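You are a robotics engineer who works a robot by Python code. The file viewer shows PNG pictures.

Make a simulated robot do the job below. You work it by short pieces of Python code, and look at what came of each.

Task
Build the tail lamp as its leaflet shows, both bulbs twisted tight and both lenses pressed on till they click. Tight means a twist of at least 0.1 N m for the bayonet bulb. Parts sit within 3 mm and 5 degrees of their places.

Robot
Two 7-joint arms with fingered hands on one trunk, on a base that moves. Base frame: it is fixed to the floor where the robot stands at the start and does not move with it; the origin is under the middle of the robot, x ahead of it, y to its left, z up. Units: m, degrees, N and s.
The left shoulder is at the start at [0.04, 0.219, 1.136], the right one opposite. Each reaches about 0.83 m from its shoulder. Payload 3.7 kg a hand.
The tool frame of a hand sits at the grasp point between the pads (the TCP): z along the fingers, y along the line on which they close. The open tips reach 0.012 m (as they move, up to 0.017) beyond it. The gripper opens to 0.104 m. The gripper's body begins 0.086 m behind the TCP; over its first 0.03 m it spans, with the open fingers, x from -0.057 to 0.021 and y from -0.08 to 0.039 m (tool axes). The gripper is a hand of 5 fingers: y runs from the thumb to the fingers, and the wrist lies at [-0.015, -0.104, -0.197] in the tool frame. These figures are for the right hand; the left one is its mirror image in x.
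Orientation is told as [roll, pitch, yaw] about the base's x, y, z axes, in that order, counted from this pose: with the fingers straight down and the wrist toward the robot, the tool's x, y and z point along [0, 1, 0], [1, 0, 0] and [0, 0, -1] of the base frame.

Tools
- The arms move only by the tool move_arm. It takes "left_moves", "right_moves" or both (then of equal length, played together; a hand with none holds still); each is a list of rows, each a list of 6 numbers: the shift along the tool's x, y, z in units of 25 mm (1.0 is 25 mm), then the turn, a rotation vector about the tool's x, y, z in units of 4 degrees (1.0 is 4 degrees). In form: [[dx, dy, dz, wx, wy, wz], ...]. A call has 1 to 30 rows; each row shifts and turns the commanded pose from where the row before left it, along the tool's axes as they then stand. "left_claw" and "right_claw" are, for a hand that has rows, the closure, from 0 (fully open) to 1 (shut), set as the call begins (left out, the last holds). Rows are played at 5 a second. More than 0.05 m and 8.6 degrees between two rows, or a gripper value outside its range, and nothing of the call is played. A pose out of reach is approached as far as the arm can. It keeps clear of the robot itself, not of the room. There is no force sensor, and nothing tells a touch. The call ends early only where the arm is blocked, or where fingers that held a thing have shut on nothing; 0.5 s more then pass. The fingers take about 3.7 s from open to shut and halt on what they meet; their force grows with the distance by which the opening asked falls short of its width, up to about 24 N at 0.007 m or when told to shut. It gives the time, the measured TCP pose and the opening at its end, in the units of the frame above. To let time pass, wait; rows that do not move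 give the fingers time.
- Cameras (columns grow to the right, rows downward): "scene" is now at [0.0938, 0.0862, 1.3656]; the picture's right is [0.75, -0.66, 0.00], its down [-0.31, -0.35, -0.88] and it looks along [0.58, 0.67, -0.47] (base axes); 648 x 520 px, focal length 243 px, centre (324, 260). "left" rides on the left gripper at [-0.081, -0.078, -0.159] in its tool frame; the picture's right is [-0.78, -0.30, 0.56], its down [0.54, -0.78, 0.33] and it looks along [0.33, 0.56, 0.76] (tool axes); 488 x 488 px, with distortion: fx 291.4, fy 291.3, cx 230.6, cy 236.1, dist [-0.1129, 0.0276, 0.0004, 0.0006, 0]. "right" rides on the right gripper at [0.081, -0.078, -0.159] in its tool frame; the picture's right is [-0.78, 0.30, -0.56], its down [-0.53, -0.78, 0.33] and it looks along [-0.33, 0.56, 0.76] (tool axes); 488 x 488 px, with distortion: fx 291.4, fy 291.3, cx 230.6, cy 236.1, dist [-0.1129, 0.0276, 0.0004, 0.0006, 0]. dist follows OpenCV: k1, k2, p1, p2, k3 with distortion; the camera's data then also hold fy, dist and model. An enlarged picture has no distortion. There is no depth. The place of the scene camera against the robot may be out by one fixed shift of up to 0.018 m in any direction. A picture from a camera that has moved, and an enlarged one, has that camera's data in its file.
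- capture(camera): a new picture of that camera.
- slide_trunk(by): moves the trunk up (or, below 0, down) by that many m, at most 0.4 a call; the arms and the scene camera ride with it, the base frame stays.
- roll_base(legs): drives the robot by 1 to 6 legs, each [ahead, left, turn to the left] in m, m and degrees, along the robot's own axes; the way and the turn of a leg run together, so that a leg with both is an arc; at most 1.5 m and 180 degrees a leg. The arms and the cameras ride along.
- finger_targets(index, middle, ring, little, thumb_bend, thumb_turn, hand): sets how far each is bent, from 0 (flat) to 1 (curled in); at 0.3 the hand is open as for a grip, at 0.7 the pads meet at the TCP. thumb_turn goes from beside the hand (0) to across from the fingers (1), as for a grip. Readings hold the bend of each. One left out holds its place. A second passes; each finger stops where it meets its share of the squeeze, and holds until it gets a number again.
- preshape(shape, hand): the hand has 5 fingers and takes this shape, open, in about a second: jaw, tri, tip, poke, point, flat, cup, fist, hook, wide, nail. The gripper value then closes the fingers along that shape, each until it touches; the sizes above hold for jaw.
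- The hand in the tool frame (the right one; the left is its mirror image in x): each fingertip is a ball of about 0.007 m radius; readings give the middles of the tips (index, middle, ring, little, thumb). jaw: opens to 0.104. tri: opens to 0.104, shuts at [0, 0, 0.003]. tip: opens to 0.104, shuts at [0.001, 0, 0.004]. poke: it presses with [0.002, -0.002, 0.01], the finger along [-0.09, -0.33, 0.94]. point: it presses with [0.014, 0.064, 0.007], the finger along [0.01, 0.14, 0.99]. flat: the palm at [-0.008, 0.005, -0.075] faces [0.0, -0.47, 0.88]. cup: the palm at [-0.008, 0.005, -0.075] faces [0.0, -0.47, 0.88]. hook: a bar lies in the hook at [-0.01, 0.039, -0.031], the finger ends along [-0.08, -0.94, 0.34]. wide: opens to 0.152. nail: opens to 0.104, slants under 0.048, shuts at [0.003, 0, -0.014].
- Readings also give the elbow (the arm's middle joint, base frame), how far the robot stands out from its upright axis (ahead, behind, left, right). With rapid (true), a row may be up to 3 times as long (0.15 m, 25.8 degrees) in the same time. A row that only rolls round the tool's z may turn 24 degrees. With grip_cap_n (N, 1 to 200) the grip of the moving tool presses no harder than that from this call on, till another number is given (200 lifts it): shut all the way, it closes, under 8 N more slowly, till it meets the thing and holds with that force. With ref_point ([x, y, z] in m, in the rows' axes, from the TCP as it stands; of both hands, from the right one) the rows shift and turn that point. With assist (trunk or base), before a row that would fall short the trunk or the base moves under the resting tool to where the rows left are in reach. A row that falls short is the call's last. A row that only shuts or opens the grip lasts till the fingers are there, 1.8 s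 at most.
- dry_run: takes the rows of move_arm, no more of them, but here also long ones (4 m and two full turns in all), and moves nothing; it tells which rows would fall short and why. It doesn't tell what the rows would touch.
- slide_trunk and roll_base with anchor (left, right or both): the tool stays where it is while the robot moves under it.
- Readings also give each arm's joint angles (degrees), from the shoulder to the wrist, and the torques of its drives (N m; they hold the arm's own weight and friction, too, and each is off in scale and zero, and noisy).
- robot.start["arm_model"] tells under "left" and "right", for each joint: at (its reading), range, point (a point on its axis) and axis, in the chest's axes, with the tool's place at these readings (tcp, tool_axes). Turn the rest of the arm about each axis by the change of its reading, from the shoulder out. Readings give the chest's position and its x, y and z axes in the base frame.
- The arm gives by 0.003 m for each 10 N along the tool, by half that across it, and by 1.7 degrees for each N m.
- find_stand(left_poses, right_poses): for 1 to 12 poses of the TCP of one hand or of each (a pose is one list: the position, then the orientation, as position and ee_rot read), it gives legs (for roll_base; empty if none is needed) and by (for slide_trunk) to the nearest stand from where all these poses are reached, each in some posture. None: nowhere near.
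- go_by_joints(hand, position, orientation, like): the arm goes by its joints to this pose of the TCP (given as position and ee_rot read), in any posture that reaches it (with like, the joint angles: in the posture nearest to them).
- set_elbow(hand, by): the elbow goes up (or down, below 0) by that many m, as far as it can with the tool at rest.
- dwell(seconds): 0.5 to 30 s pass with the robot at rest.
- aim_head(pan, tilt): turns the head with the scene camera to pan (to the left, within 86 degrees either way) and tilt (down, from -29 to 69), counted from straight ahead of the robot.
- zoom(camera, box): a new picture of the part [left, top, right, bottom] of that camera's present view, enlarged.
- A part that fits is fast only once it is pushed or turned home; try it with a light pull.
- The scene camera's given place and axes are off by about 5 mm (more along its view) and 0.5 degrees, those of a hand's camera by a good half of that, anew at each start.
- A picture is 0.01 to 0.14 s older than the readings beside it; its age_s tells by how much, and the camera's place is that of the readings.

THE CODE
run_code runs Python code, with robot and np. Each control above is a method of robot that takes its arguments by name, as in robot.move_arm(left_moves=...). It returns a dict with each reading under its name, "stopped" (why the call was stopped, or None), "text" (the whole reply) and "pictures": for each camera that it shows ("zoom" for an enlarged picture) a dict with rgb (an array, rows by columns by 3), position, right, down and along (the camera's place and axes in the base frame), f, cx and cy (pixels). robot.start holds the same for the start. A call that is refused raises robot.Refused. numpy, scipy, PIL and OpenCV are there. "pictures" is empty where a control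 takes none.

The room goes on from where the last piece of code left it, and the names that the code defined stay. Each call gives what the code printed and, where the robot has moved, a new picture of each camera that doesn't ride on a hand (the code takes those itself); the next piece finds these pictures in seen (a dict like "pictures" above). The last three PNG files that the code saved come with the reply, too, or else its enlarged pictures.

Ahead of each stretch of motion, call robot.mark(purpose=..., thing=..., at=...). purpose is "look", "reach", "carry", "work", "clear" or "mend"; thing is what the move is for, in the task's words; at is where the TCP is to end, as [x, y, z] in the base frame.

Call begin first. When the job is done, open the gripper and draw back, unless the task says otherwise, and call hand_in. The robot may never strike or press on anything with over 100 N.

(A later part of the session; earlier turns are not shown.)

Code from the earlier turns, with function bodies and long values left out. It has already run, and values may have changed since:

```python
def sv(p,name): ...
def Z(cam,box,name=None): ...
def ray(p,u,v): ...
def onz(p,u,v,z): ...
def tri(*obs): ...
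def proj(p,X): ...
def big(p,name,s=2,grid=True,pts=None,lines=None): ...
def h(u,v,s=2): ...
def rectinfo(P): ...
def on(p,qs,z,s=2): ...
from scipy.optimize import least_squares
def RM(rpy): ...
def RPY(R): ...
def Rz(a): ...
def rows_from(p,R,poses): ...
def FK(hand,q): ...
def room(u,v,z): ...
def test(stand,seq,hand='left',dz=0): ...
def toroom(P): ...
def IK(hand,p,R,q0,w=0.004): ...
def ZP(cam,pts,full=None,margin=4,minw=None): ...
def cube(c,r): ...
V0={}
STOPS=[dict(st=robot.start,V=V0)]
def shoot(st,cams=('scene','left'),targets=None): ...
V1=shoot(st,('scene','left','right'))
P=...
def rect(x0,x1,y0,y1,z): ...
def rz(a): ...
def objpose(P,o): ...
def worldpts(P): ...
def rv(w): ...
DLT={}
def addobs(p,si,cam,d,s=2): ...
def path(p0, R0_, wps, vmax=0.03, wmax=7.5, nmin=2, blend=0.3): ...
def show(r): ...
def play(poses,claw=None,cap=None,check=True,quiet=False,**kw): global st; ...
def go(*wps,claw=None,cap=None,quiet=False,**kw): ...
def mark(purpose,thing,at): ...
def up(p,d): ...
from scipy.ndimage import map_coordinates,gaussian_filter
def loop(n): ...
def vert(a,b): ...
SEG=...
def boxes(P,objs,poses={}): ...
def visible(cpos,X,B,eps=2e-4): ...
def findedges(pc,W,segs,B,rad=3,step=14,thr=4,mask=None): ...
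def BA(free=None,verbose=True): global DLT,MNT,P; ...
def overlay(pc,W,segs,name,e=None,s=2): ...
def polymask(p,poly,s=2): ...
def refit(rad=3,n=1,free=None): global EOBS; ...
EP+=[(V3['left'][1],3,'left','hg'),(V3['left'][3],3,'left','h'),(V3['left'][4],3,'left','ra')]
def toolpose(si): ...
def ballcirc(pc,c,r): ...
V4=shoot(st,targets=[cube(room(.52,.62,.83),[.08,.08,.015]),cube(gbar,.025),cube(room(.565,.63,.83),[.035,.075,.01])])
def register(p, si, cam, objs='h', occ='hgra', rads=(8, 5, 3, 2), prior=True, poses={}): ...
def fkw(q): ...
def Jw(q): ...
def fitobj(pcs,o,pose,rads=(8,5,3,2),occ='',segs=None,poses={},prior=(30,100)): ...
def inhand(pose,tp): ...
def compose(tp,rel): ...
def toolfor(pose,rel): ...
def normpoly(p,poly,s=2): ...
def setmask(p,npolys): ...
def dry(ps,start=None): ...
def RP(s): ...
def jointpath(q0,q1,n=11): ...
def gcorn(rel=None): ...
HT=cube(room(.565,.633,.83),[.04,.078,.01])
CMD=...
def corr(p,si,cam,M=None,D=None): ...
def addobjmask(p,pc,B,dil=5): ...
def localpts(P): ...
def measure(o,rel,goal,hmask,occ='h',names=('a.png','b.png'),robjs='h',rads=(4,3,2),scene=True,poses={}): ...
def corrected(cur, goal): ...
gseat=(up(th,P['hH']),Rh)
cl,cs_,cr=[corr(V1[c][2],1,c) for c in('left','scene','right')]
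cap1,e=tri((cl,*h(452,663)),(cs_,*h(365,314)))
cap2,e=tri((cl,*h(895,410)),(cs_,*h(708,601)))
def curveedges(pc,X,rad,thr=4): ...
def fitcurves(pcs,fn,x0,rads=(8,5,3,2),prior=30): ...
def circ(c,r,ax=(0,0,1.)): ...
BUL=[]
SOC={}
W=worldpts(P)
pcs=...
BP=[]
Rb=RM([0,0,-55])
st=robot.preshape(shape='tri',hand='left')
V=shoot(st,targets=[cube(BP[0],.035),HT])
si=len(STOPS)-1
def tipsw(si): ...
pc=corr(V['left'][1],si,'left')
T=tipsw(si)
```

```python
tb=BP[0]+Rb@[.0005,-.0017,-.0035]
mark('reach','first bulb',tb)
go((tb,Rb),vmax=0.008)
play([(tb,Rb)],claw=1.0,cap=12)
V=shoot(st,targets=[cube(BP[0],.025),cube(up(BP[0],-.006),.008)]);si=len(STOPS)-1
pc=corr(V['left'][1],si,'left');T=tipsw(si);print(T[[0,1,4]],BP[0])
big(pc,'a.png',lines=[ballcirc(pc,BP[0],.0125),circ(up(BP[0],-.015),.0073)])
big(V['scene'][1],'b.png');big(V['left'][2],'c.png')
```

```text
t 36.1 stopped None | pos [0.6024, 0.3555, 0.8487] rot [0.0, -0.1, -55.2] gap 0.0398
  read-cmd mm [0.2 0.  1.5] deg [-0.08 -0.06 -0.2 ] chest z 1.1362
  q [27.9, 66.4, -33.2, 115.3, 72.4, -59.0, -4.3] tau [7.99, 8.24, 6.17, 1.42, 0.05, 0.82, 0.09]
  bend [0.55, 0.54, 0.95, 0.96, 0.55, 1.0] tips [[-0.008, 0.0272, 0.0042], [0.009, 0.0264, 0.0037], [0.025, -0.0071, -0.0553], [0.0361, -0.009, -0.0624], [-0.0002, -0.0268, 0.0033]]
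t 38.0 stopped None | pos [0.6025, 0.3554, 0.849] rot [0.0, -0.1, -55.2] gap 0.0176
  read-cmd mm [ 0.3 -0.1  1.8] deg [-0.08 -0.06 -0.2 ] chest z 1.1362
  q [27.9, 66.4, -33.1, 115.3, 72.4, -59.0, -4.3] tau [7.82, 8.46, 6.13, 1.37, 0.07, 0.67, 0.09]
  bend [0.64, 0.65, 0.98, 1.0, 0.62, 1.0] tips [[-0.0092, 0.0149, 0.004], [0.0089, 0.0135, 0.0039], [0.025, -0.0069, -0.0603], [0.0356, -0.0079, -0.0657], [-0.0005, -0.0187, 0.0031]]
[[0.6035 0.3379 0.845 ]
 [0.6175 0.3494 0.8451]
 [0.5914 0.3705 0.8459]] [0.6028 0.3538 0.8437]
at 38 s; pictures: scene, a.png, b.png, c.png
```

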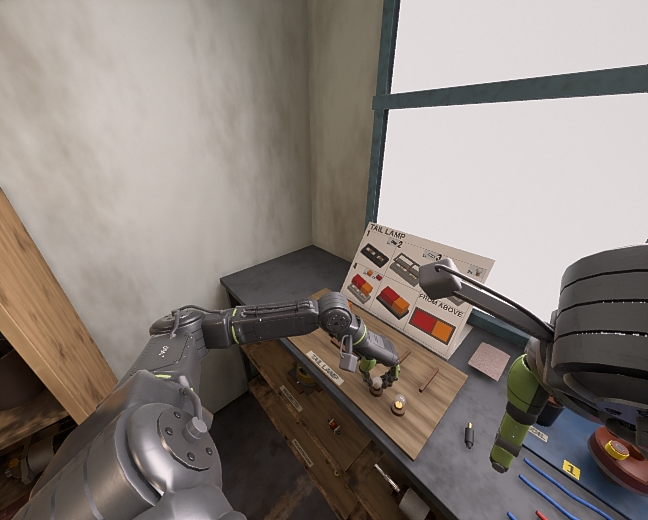

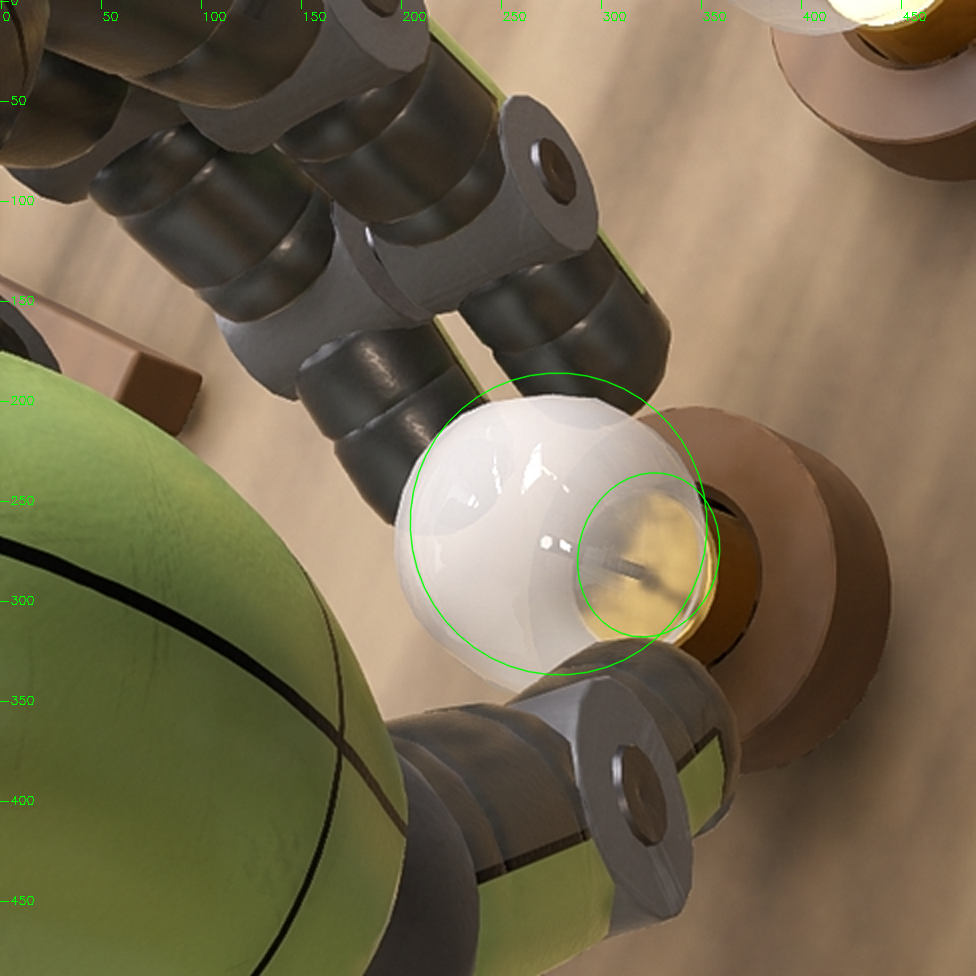

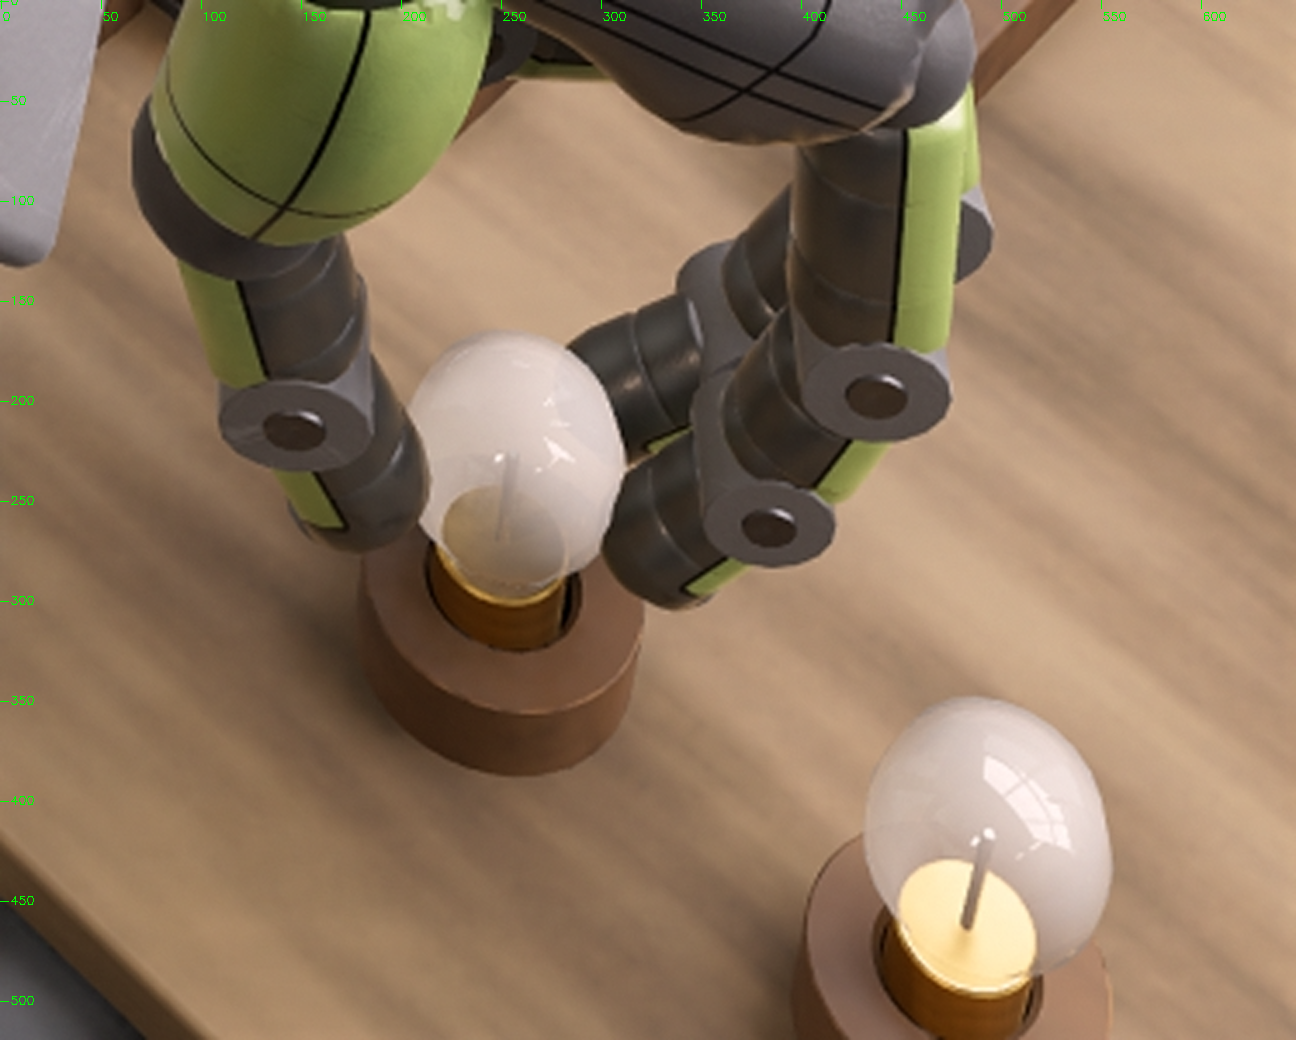

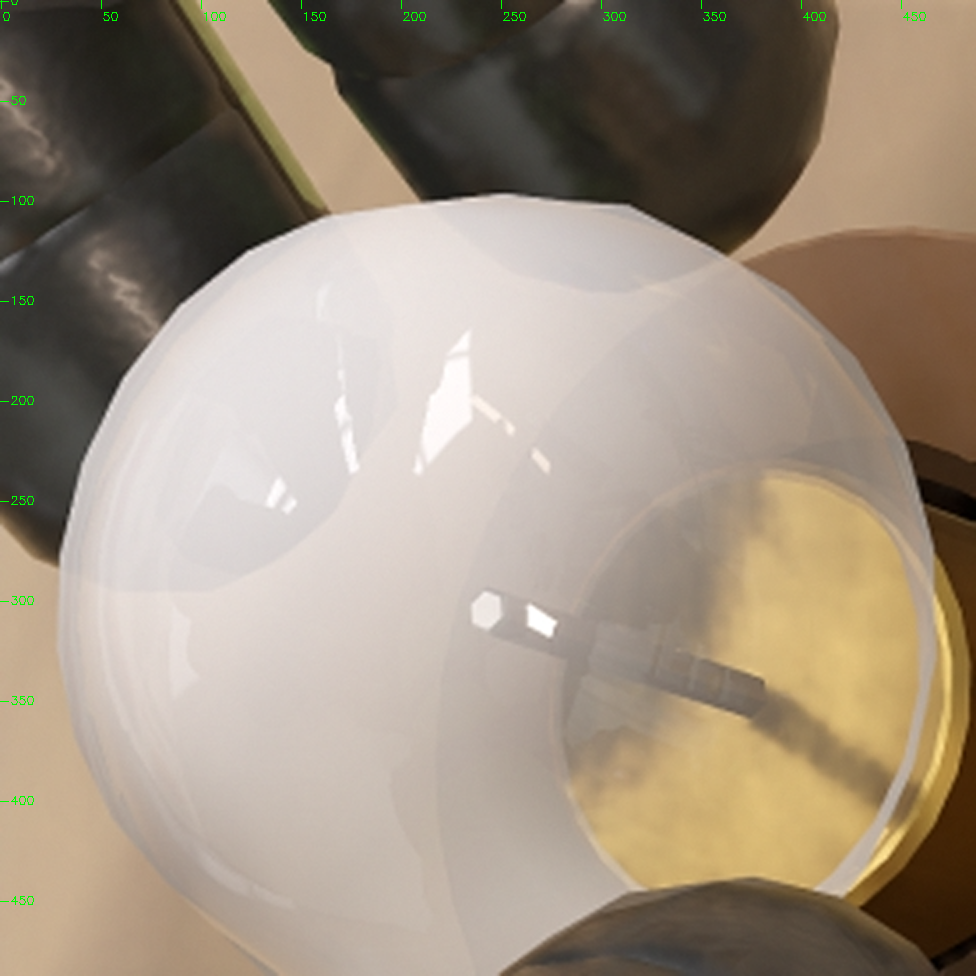

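```python
sA=np.r_[W['sA'][:2],.8303];sB=np.r_[W['sB'][:2],.8303]
mark('carry','first bulb',up(sA,.022))
go((up(tb,.045),Rb),vmax=0.012)
def shootb():
    c=CMD[0]+CMD[1]@[0,0,.016]
    V=shoot(st,targets=[cube(c,.022),HT,cube(CMD[0]+CMD[1]@[0,-.001,.007],.009)]);return V,len(STOPS)-1
V,si=shootb()
big(V['left'][1],'a.png');big(V['scene'][1],'b.png');big(V['scene'][2],'c.png')
```

```text
t 39.6 stopped None | pos [0.6029, 0.3563, 0.8935] rot [0.0, -0.1, -55.2] gap 0.0164
  read-cmd mm [0.7 0.8 1.3] deg [-0.08 -0.06 -0.2 ] chest z 1.1362
  q [33.2, 67.4, -30.9, 117.2, 76.5, -65.1, -2.6] tau [8.18, 7.59, 6.1, 0.71, 0.08, 0.75, 0.14]
  bend [0.64, 0.64, 1.0, 1.0, 0.63, 1.0] tips [[-0.0092, 0.0149, 0.004], [0.0095, 0.0138, 0.0052], [0.0252, -0.0045, -0.0647], [0.0368, -0.0055, -0.0706], [-0.0005, -0.0187, 0.0031]]
at 40 s; pictures: scene, a.png, b.png, c.png
```

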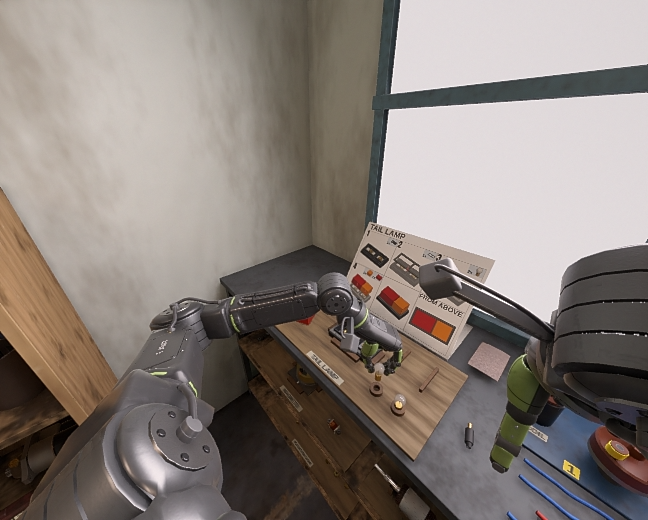

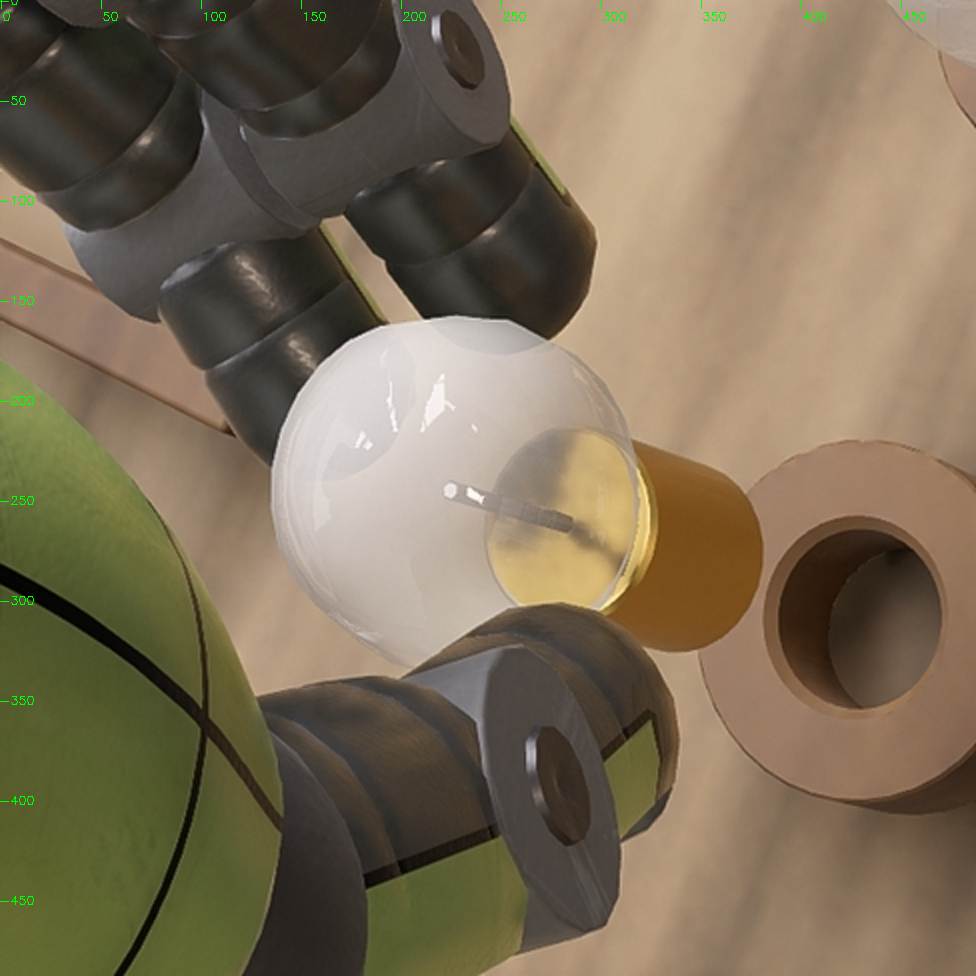

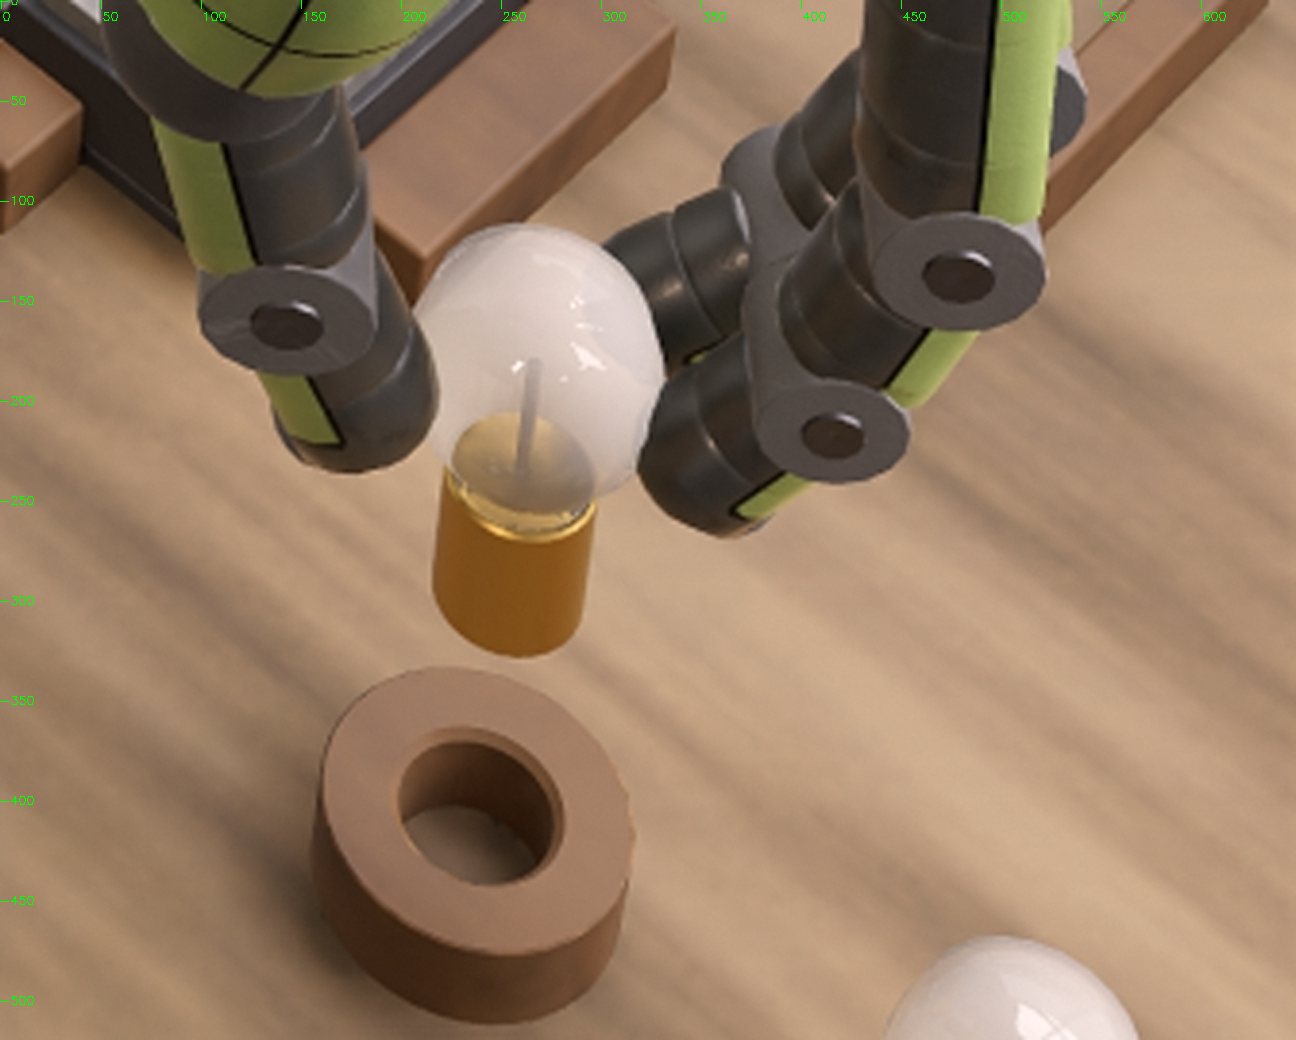

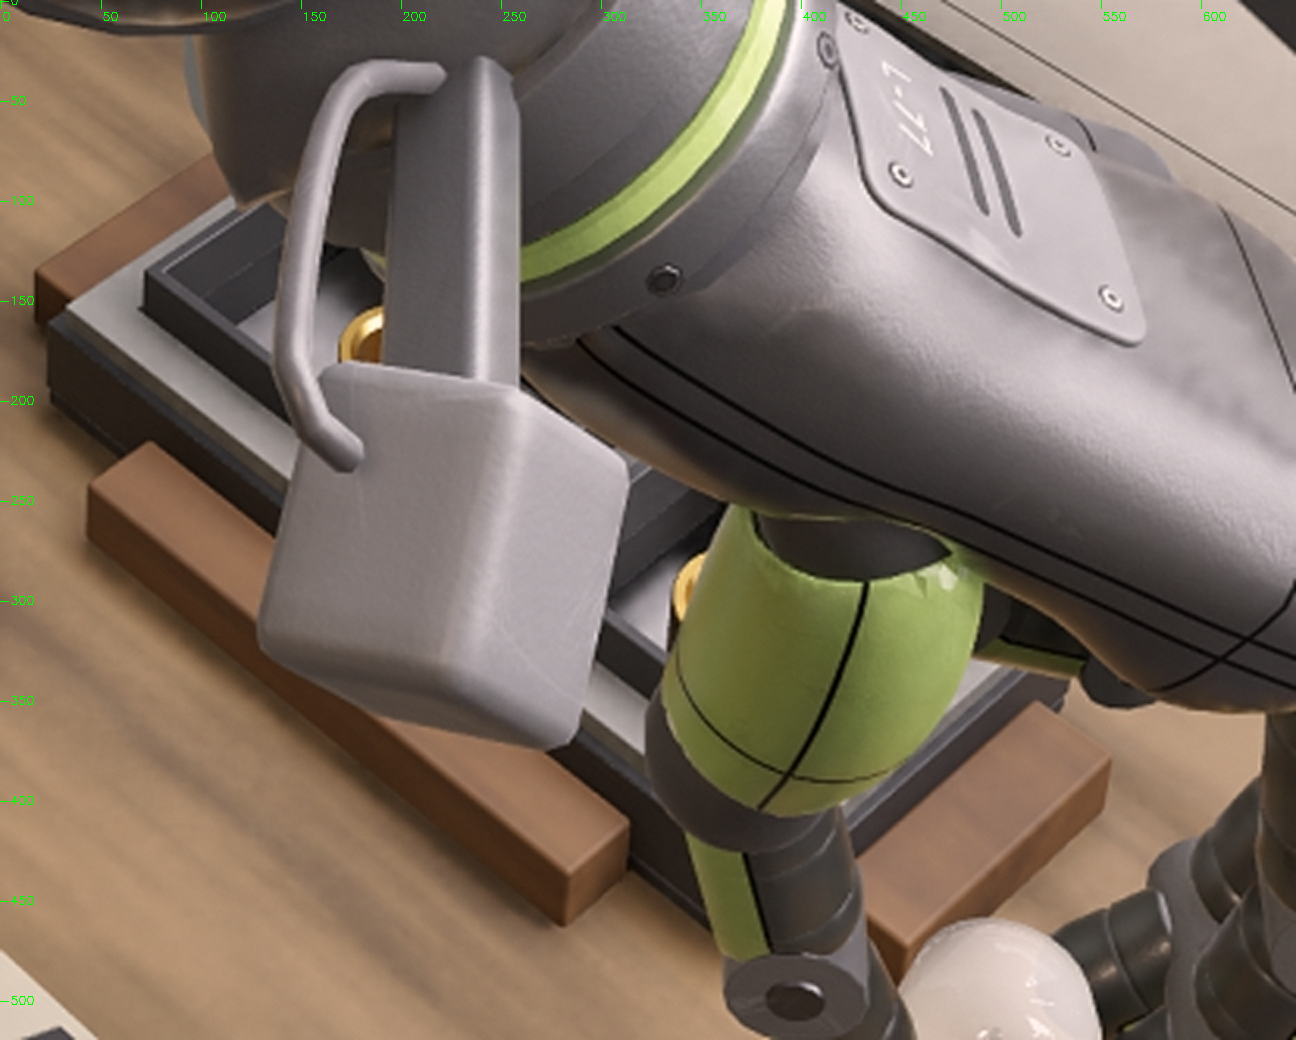

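```python
def ellsil(pc,c,ax,r,rz_):
    S=np.eye(3)*r+(rz_-r)*np.outer(ax,ax);o=np.linalg.solve(S,np.array(pc['position'])-c);d=np.linalg.norm(o)
    return circ(o/d/d,np.sqrt(1-1/d/d),o)@S.T+c
def arc(pc,c,r,ax,a0=-85,a1=85,n=21):
    d=np.array(pc['position'])-c;d-=ax*(d@ax);d/=np.linalg.norm(d);b=np.cross(ax,d);t=np.radians(np.linspace(a0,a1,n))[:,None]
    return c+r*(np.cos(t)*d+np.sin(t)*b)
SH=np.array([34,12.5,14,18.8,7.5])
def bulbcurves(pc,x):
    sh=(x[5:] if len(x)>5 else SH)*1e-3;b=x[:3]*1e-3;ax=np.array([np.radians(x[3]),np.radians(x[4]),1]);ax/=np.linalg.norm(ax)
    e=arc(pc,b,sh[4],ax,-88,88,2);ln=[q+np.linspace(0.001,sh[3]-.002,9)[:,None]*ax for q in e]
    return [ellsil(pc,b+ax*sh[0],ax,sh[1],sh[2]),arc(pc,b+ax*sh[3],sh[4]-.0001,ax),arc(pc,b+ax*.0003,sh[4],ax)]+ln
def regcurves(p,si,cam,fn,rads=(10,6,4,3,2)):
    key=(si,cam);DLT.setdefault(key,np.zeros(6))
    for rad in rads:
        pc=corr(p,si,cam);Xs=fn(pc);E=[curveedges(pc,X,rad) for X in Xs]
        def f(y):
            q=corr(p,si,cam,None,{key:y*1e-3});r=[y/np.r_[[1.]*3,[1.5]*3]]
            for X,e in zip(Xs,E):
                if len(e): d=((proj(q,X[e[:,0].astype(int)])-e[:,1:3])*e[:,3:]).sum(1)/(.25*rad);r.append(np.sign(d)*np.sqrt(np.log1p(d*d)))
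            return np.concatenate(r)
        s=least_squares(f,DLT[key]*1e3);DLT[key]=s.x*1e-3
    print('regc',key,np.round(s.x,1),round(float(np.median(np.abs(s.fun))),2))
ZA=np.array([0,0,1.])
def cupc(i): 
    k=BUL[i][2];c=np.r_[k[:2],.8217]
    return lambda pc:[circ(c,.016),arc(pc,up(c,-.012),.016,ZA)]
TRIM=[normpoly(V['left'][1],[(-300,200),(0,355),(130,480),(262,680),(400,665),(480,605),(570,595),(650,650),(690,740),(640,900),(500,1100),(-300,1500)])]
pL=setmask(V['left'][1],TRIM);pS=V['scene'][1]
regcurves(pL,si,'left',cupc(0));regcurves(pS,si,'scene',cupc(0))
pcs=[corr(pL,si,'left'),corr(pS,si,'scene')]
capt,e=tri((pcs[0],*h(568,524)),(pcs[1],*h(523,474)));ft,e2=tri((pcs[0],*h(451,489)),(pcs[1],*h(534,363)));print(capt,e,ft,e2)
x,m=fitcurves(pcs,bulbcurves,np.r_[up(capt,-.019)*1e3,0,0,SH],rads=(8,5,3,2),prior=np.r_[[10]*5,1,.5,1,.3,.1]);print(x,m);SH=x[5:];xb=x[:5]
for pc,n in zip(pcs,'ab'): big(pc,n+'.png',lines=bulbcurves(pc,x)+cupc(0)(pc))
def bpose(x):
    ax=np.array([np.radians(x[3]),np.radians(x[4]),1]);return x[:3]*1e-3,ax/np.linalg.norm(ax)
def brel(x,si):
    b,ax=bpose(x);tp,tR=toolpose(si);return (b-tp)@tR,ax@tR
br=brel(xb,si);print(br)
```

```text
regc (16, 'left') [-1.  -1.7  1.6 -1.  -0.1 -0. ] 0.7
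regc (16, 'scene') [-0.7  0.1  1.5 -0.7 -0.8  0.2] 0.68
[0.6025 0.3545 0.8738] [0.0, 0.0] [0.6021 0.355  0.8906] [0.1, 0.1]
[602.2465 354.1079 856.4205  -0.7291   1.1489  33.8974  12.2     14.8149  17.7663   7.5293] 0.41023950416221516
(array([0.    , 0.0005, 0.0387]), array([ 0.0005, -0.0211, -0.9998]))
at 40 s; pictures: a.png, b.png
```

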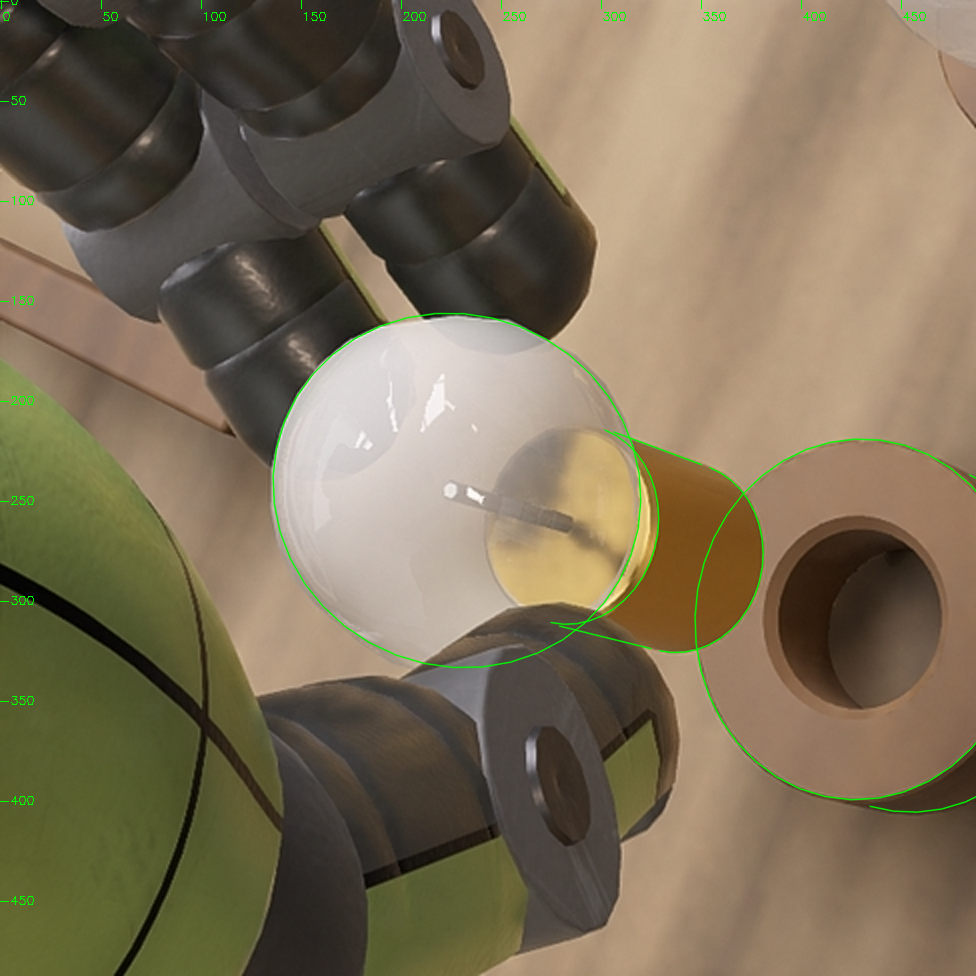

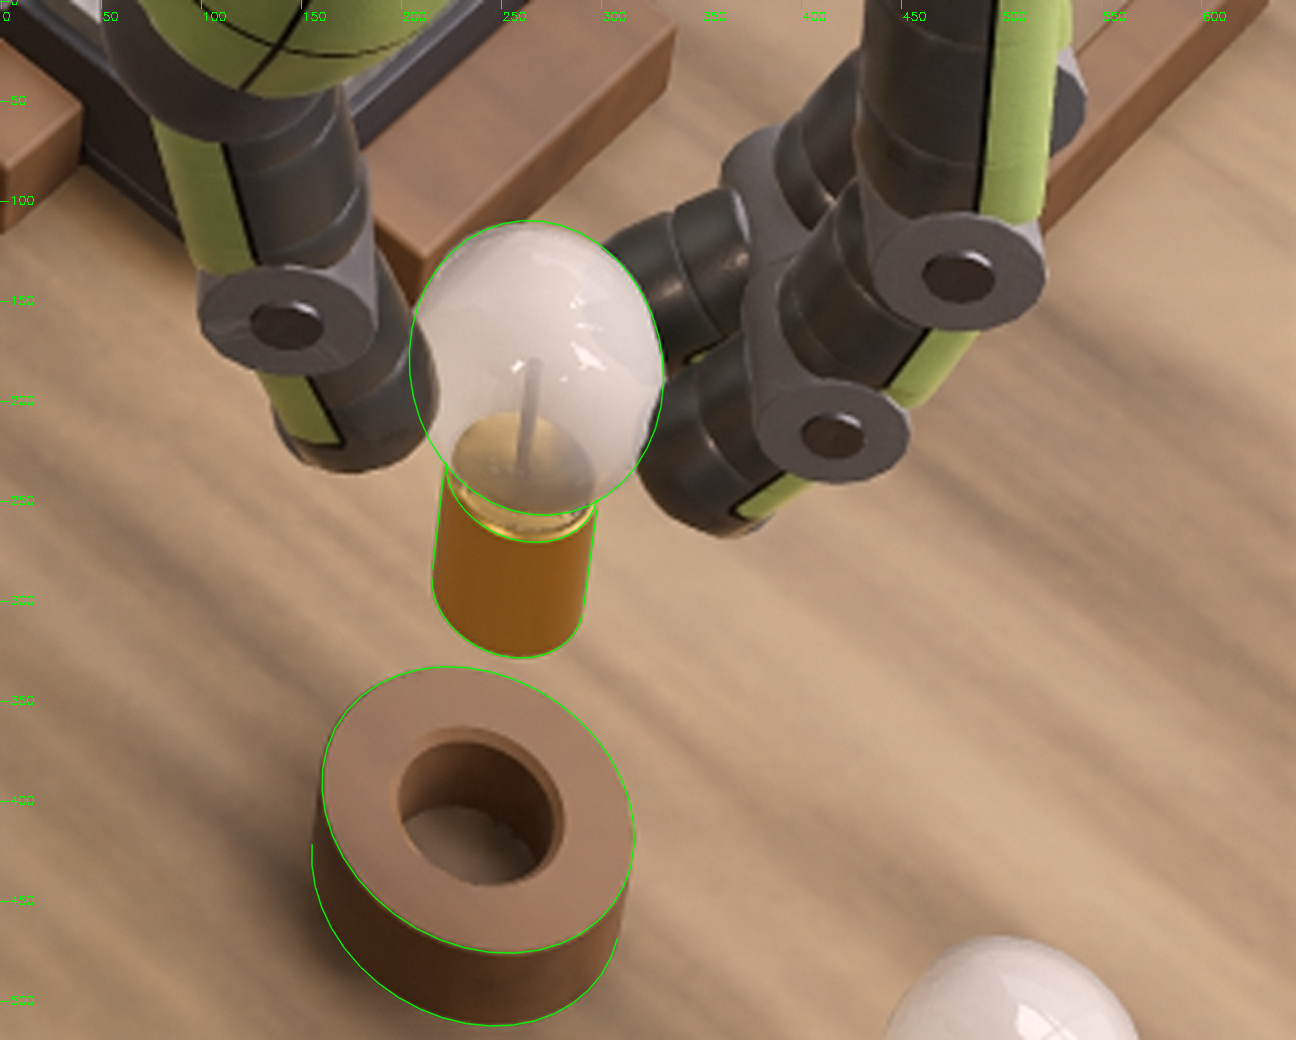

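```python
def btool(bottom,yaw,br):
    R=RM([0,0,yaw]);ax=R@br[1];Q=rv(np.cross(ax,ZA));R=Q@R;return np.array(bottom)-R@br[0],R
hov=btool(up(sA,.004),35,br)
print(dry([btool(up(sA,.028),35,br),hov]+[btool(up(sA,-.017),y,br) for y in range(35,-120,-15)]))
mark('carry','first bulb',btool(up(sA,-.0155),35,br)[0])
go(btool(up(sA,.03),33,br),hov,vmax=0.015,wmax=8,blend=.4)
V,si=shootb()
SEG['c']=loop('A')+loop('B')+loop('Ai')+loop('Bi')+loop('H')
big(V['left'][1],'a.png');big(V['scene'][1],'b.png');big(corr(V['left'][2],si,'left'),'c.png',pts=[W[a] for a,b in SEG['c']])
```

```text
every row is in reach
t 43.3 stopped None | pos [0.7166, 0.4935, 0.8732] rot [0.0, 1.2, 34.9] gap 0.0162
  read-cmd mm [-0.1 -1.   0.2] deg [-0.02 -0.02 -0.1 ] chest z 1.1357
  q [40.3, 56.7, -33.3, 99.7, 31.8, -94.7, 70.9] tau [10.46, 8.57, 5.89, 1.9, -0.61, 0.27, 0.05]
  bend [0.65, 0.64, 1.0, 1.0, 0.63, 1.0] tips [[-0.0095, 0.0142, 0.0037], [0.0095, 0.0138, 0.0052], [0.0255, -0.004, -0.0655], [0.0372, -0.0055, -0.0713], [0.0001, -0.018, 0.0031]]
at 43 s; pictures: scene, a.png, b.png, c.png
```

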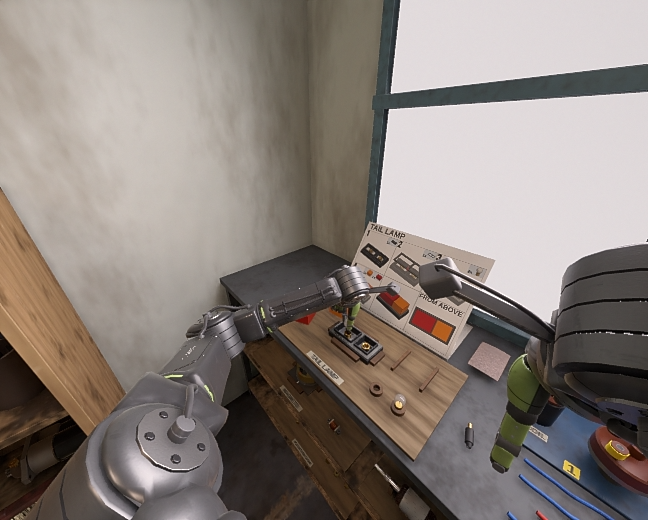

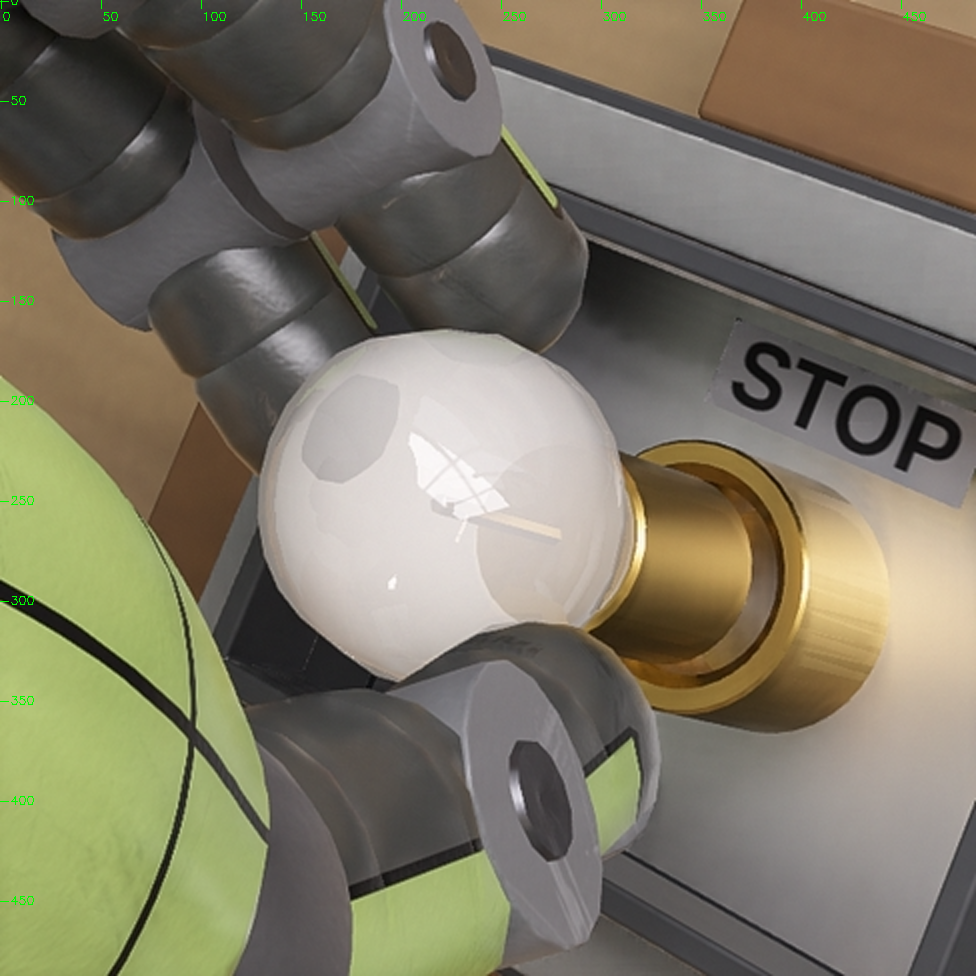

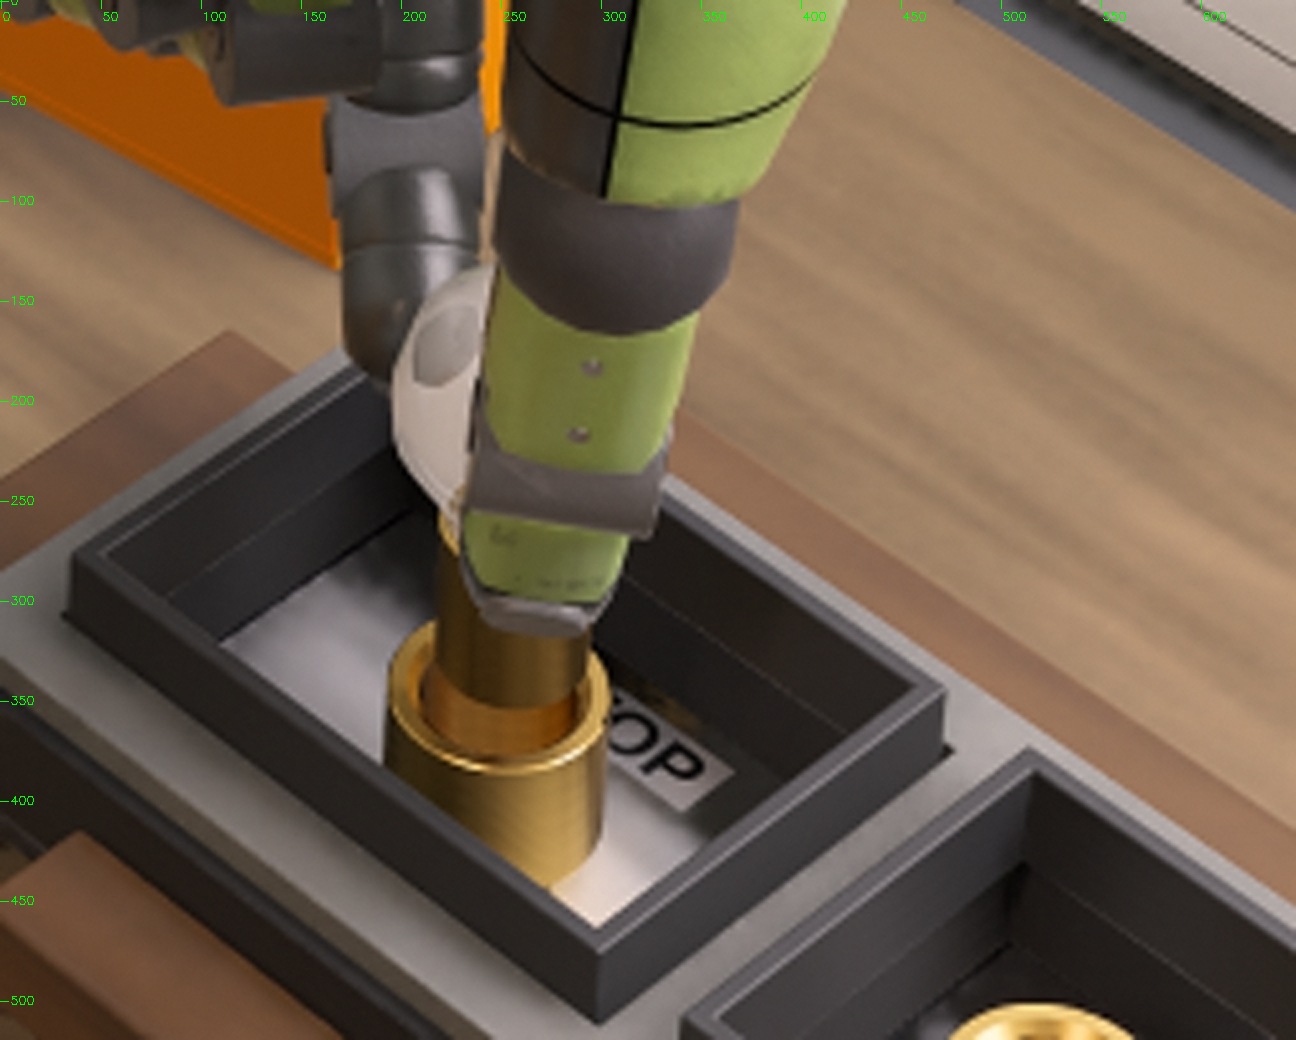

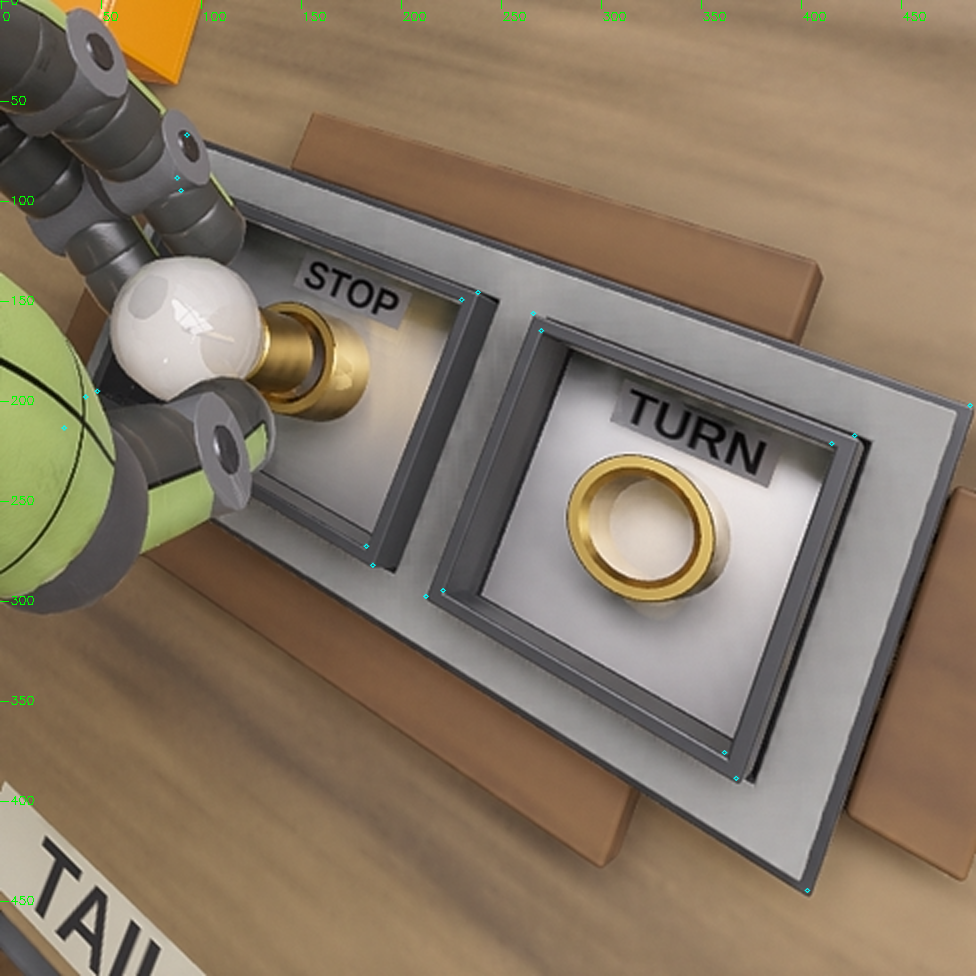

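```python
def bmeasure(V,si,sock,br,smask=None,inserted=False):
    pH=setmask(V['left'][2],TRIM);register(pH,si,'left','c',occ='hg',poses={'g':gseat},rads=(5,3,2))
    register(V['scene'][2],si,'scene','h',occ='hg',poses={'g':gseat},rads=(6,4,3,2))
    pL=setmask(V['left'][1],TRIM);pS=V['scene'][1]
    if smask: pS['mask']=polymask(pS,smask)
    pcs=[corr(pL,si,'left'),corr(pS,si,'scene')];tp,tR=toolpose(si);b=tp+tR@br[0];ax=tR@br[1]
    x0=np.r_[b*1e3,np.degrees(ax[:2])]
    fn=(lambda pc,x:bulbcurves(pc,x)[:2]) if inserted else bulbcurves
    x,m=fitcurves(pcs,fn,x0,rads=(8,5,3,2),prior=np.r_[2,2,2,2,2])
    s,m2=fitcurves(pcs,lambda pc,y:[arc(pc,y*1e-3,.0108,ZA,-120,120,31)],sock*1e3,rads=(5,3,2),prior=1)
    print('bulb-sock mm',np.round(x[:3]-sock*1e3,2),'tilt',np.round(x[3:],2),'m',round(m,2),'| sockfit',np.round(s-sock*1e3,2),round(m2,2),'| tool-cmd',np.round((tp-CMD[0])*1e3,2),'rel',brel(x,si))
    for pc,n in zip(pcs,'ab'): big(pc,n+'.png',lines=fn(pc,x)+[circ(s*1e-3,.0108)])
    return x,s*1e-3
x,sf=bmeasure(V,si,sA,br,smask=[(500,0),(850,0),(660,530),(590,645),(480,640),(455,500)])
```

```text
reg (17, 'left') [ 0.1  0.5 -1.3  3.8 -2.7  1.3] n 188 med 0.72
reg (17, 'scene') [ 0.9  0.6 -1.2 -0.4 -1.2 -0.1] n 203 med 0.5
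bulb-sock mm [-0.1  -0.93  4.46] tilt [-1.01 -0.46] m 0.64 | sockfit [ 0.1   0.01 -0.55] 0.59 | tool-cmd [ 0.05 -0.48 -1.09] rel (array([-0.0003, -0.0001,  0.0371]), array([ 0.0051, -0.0356, -0.9994]))
at 43 s; pictures: a.png, b.png
```

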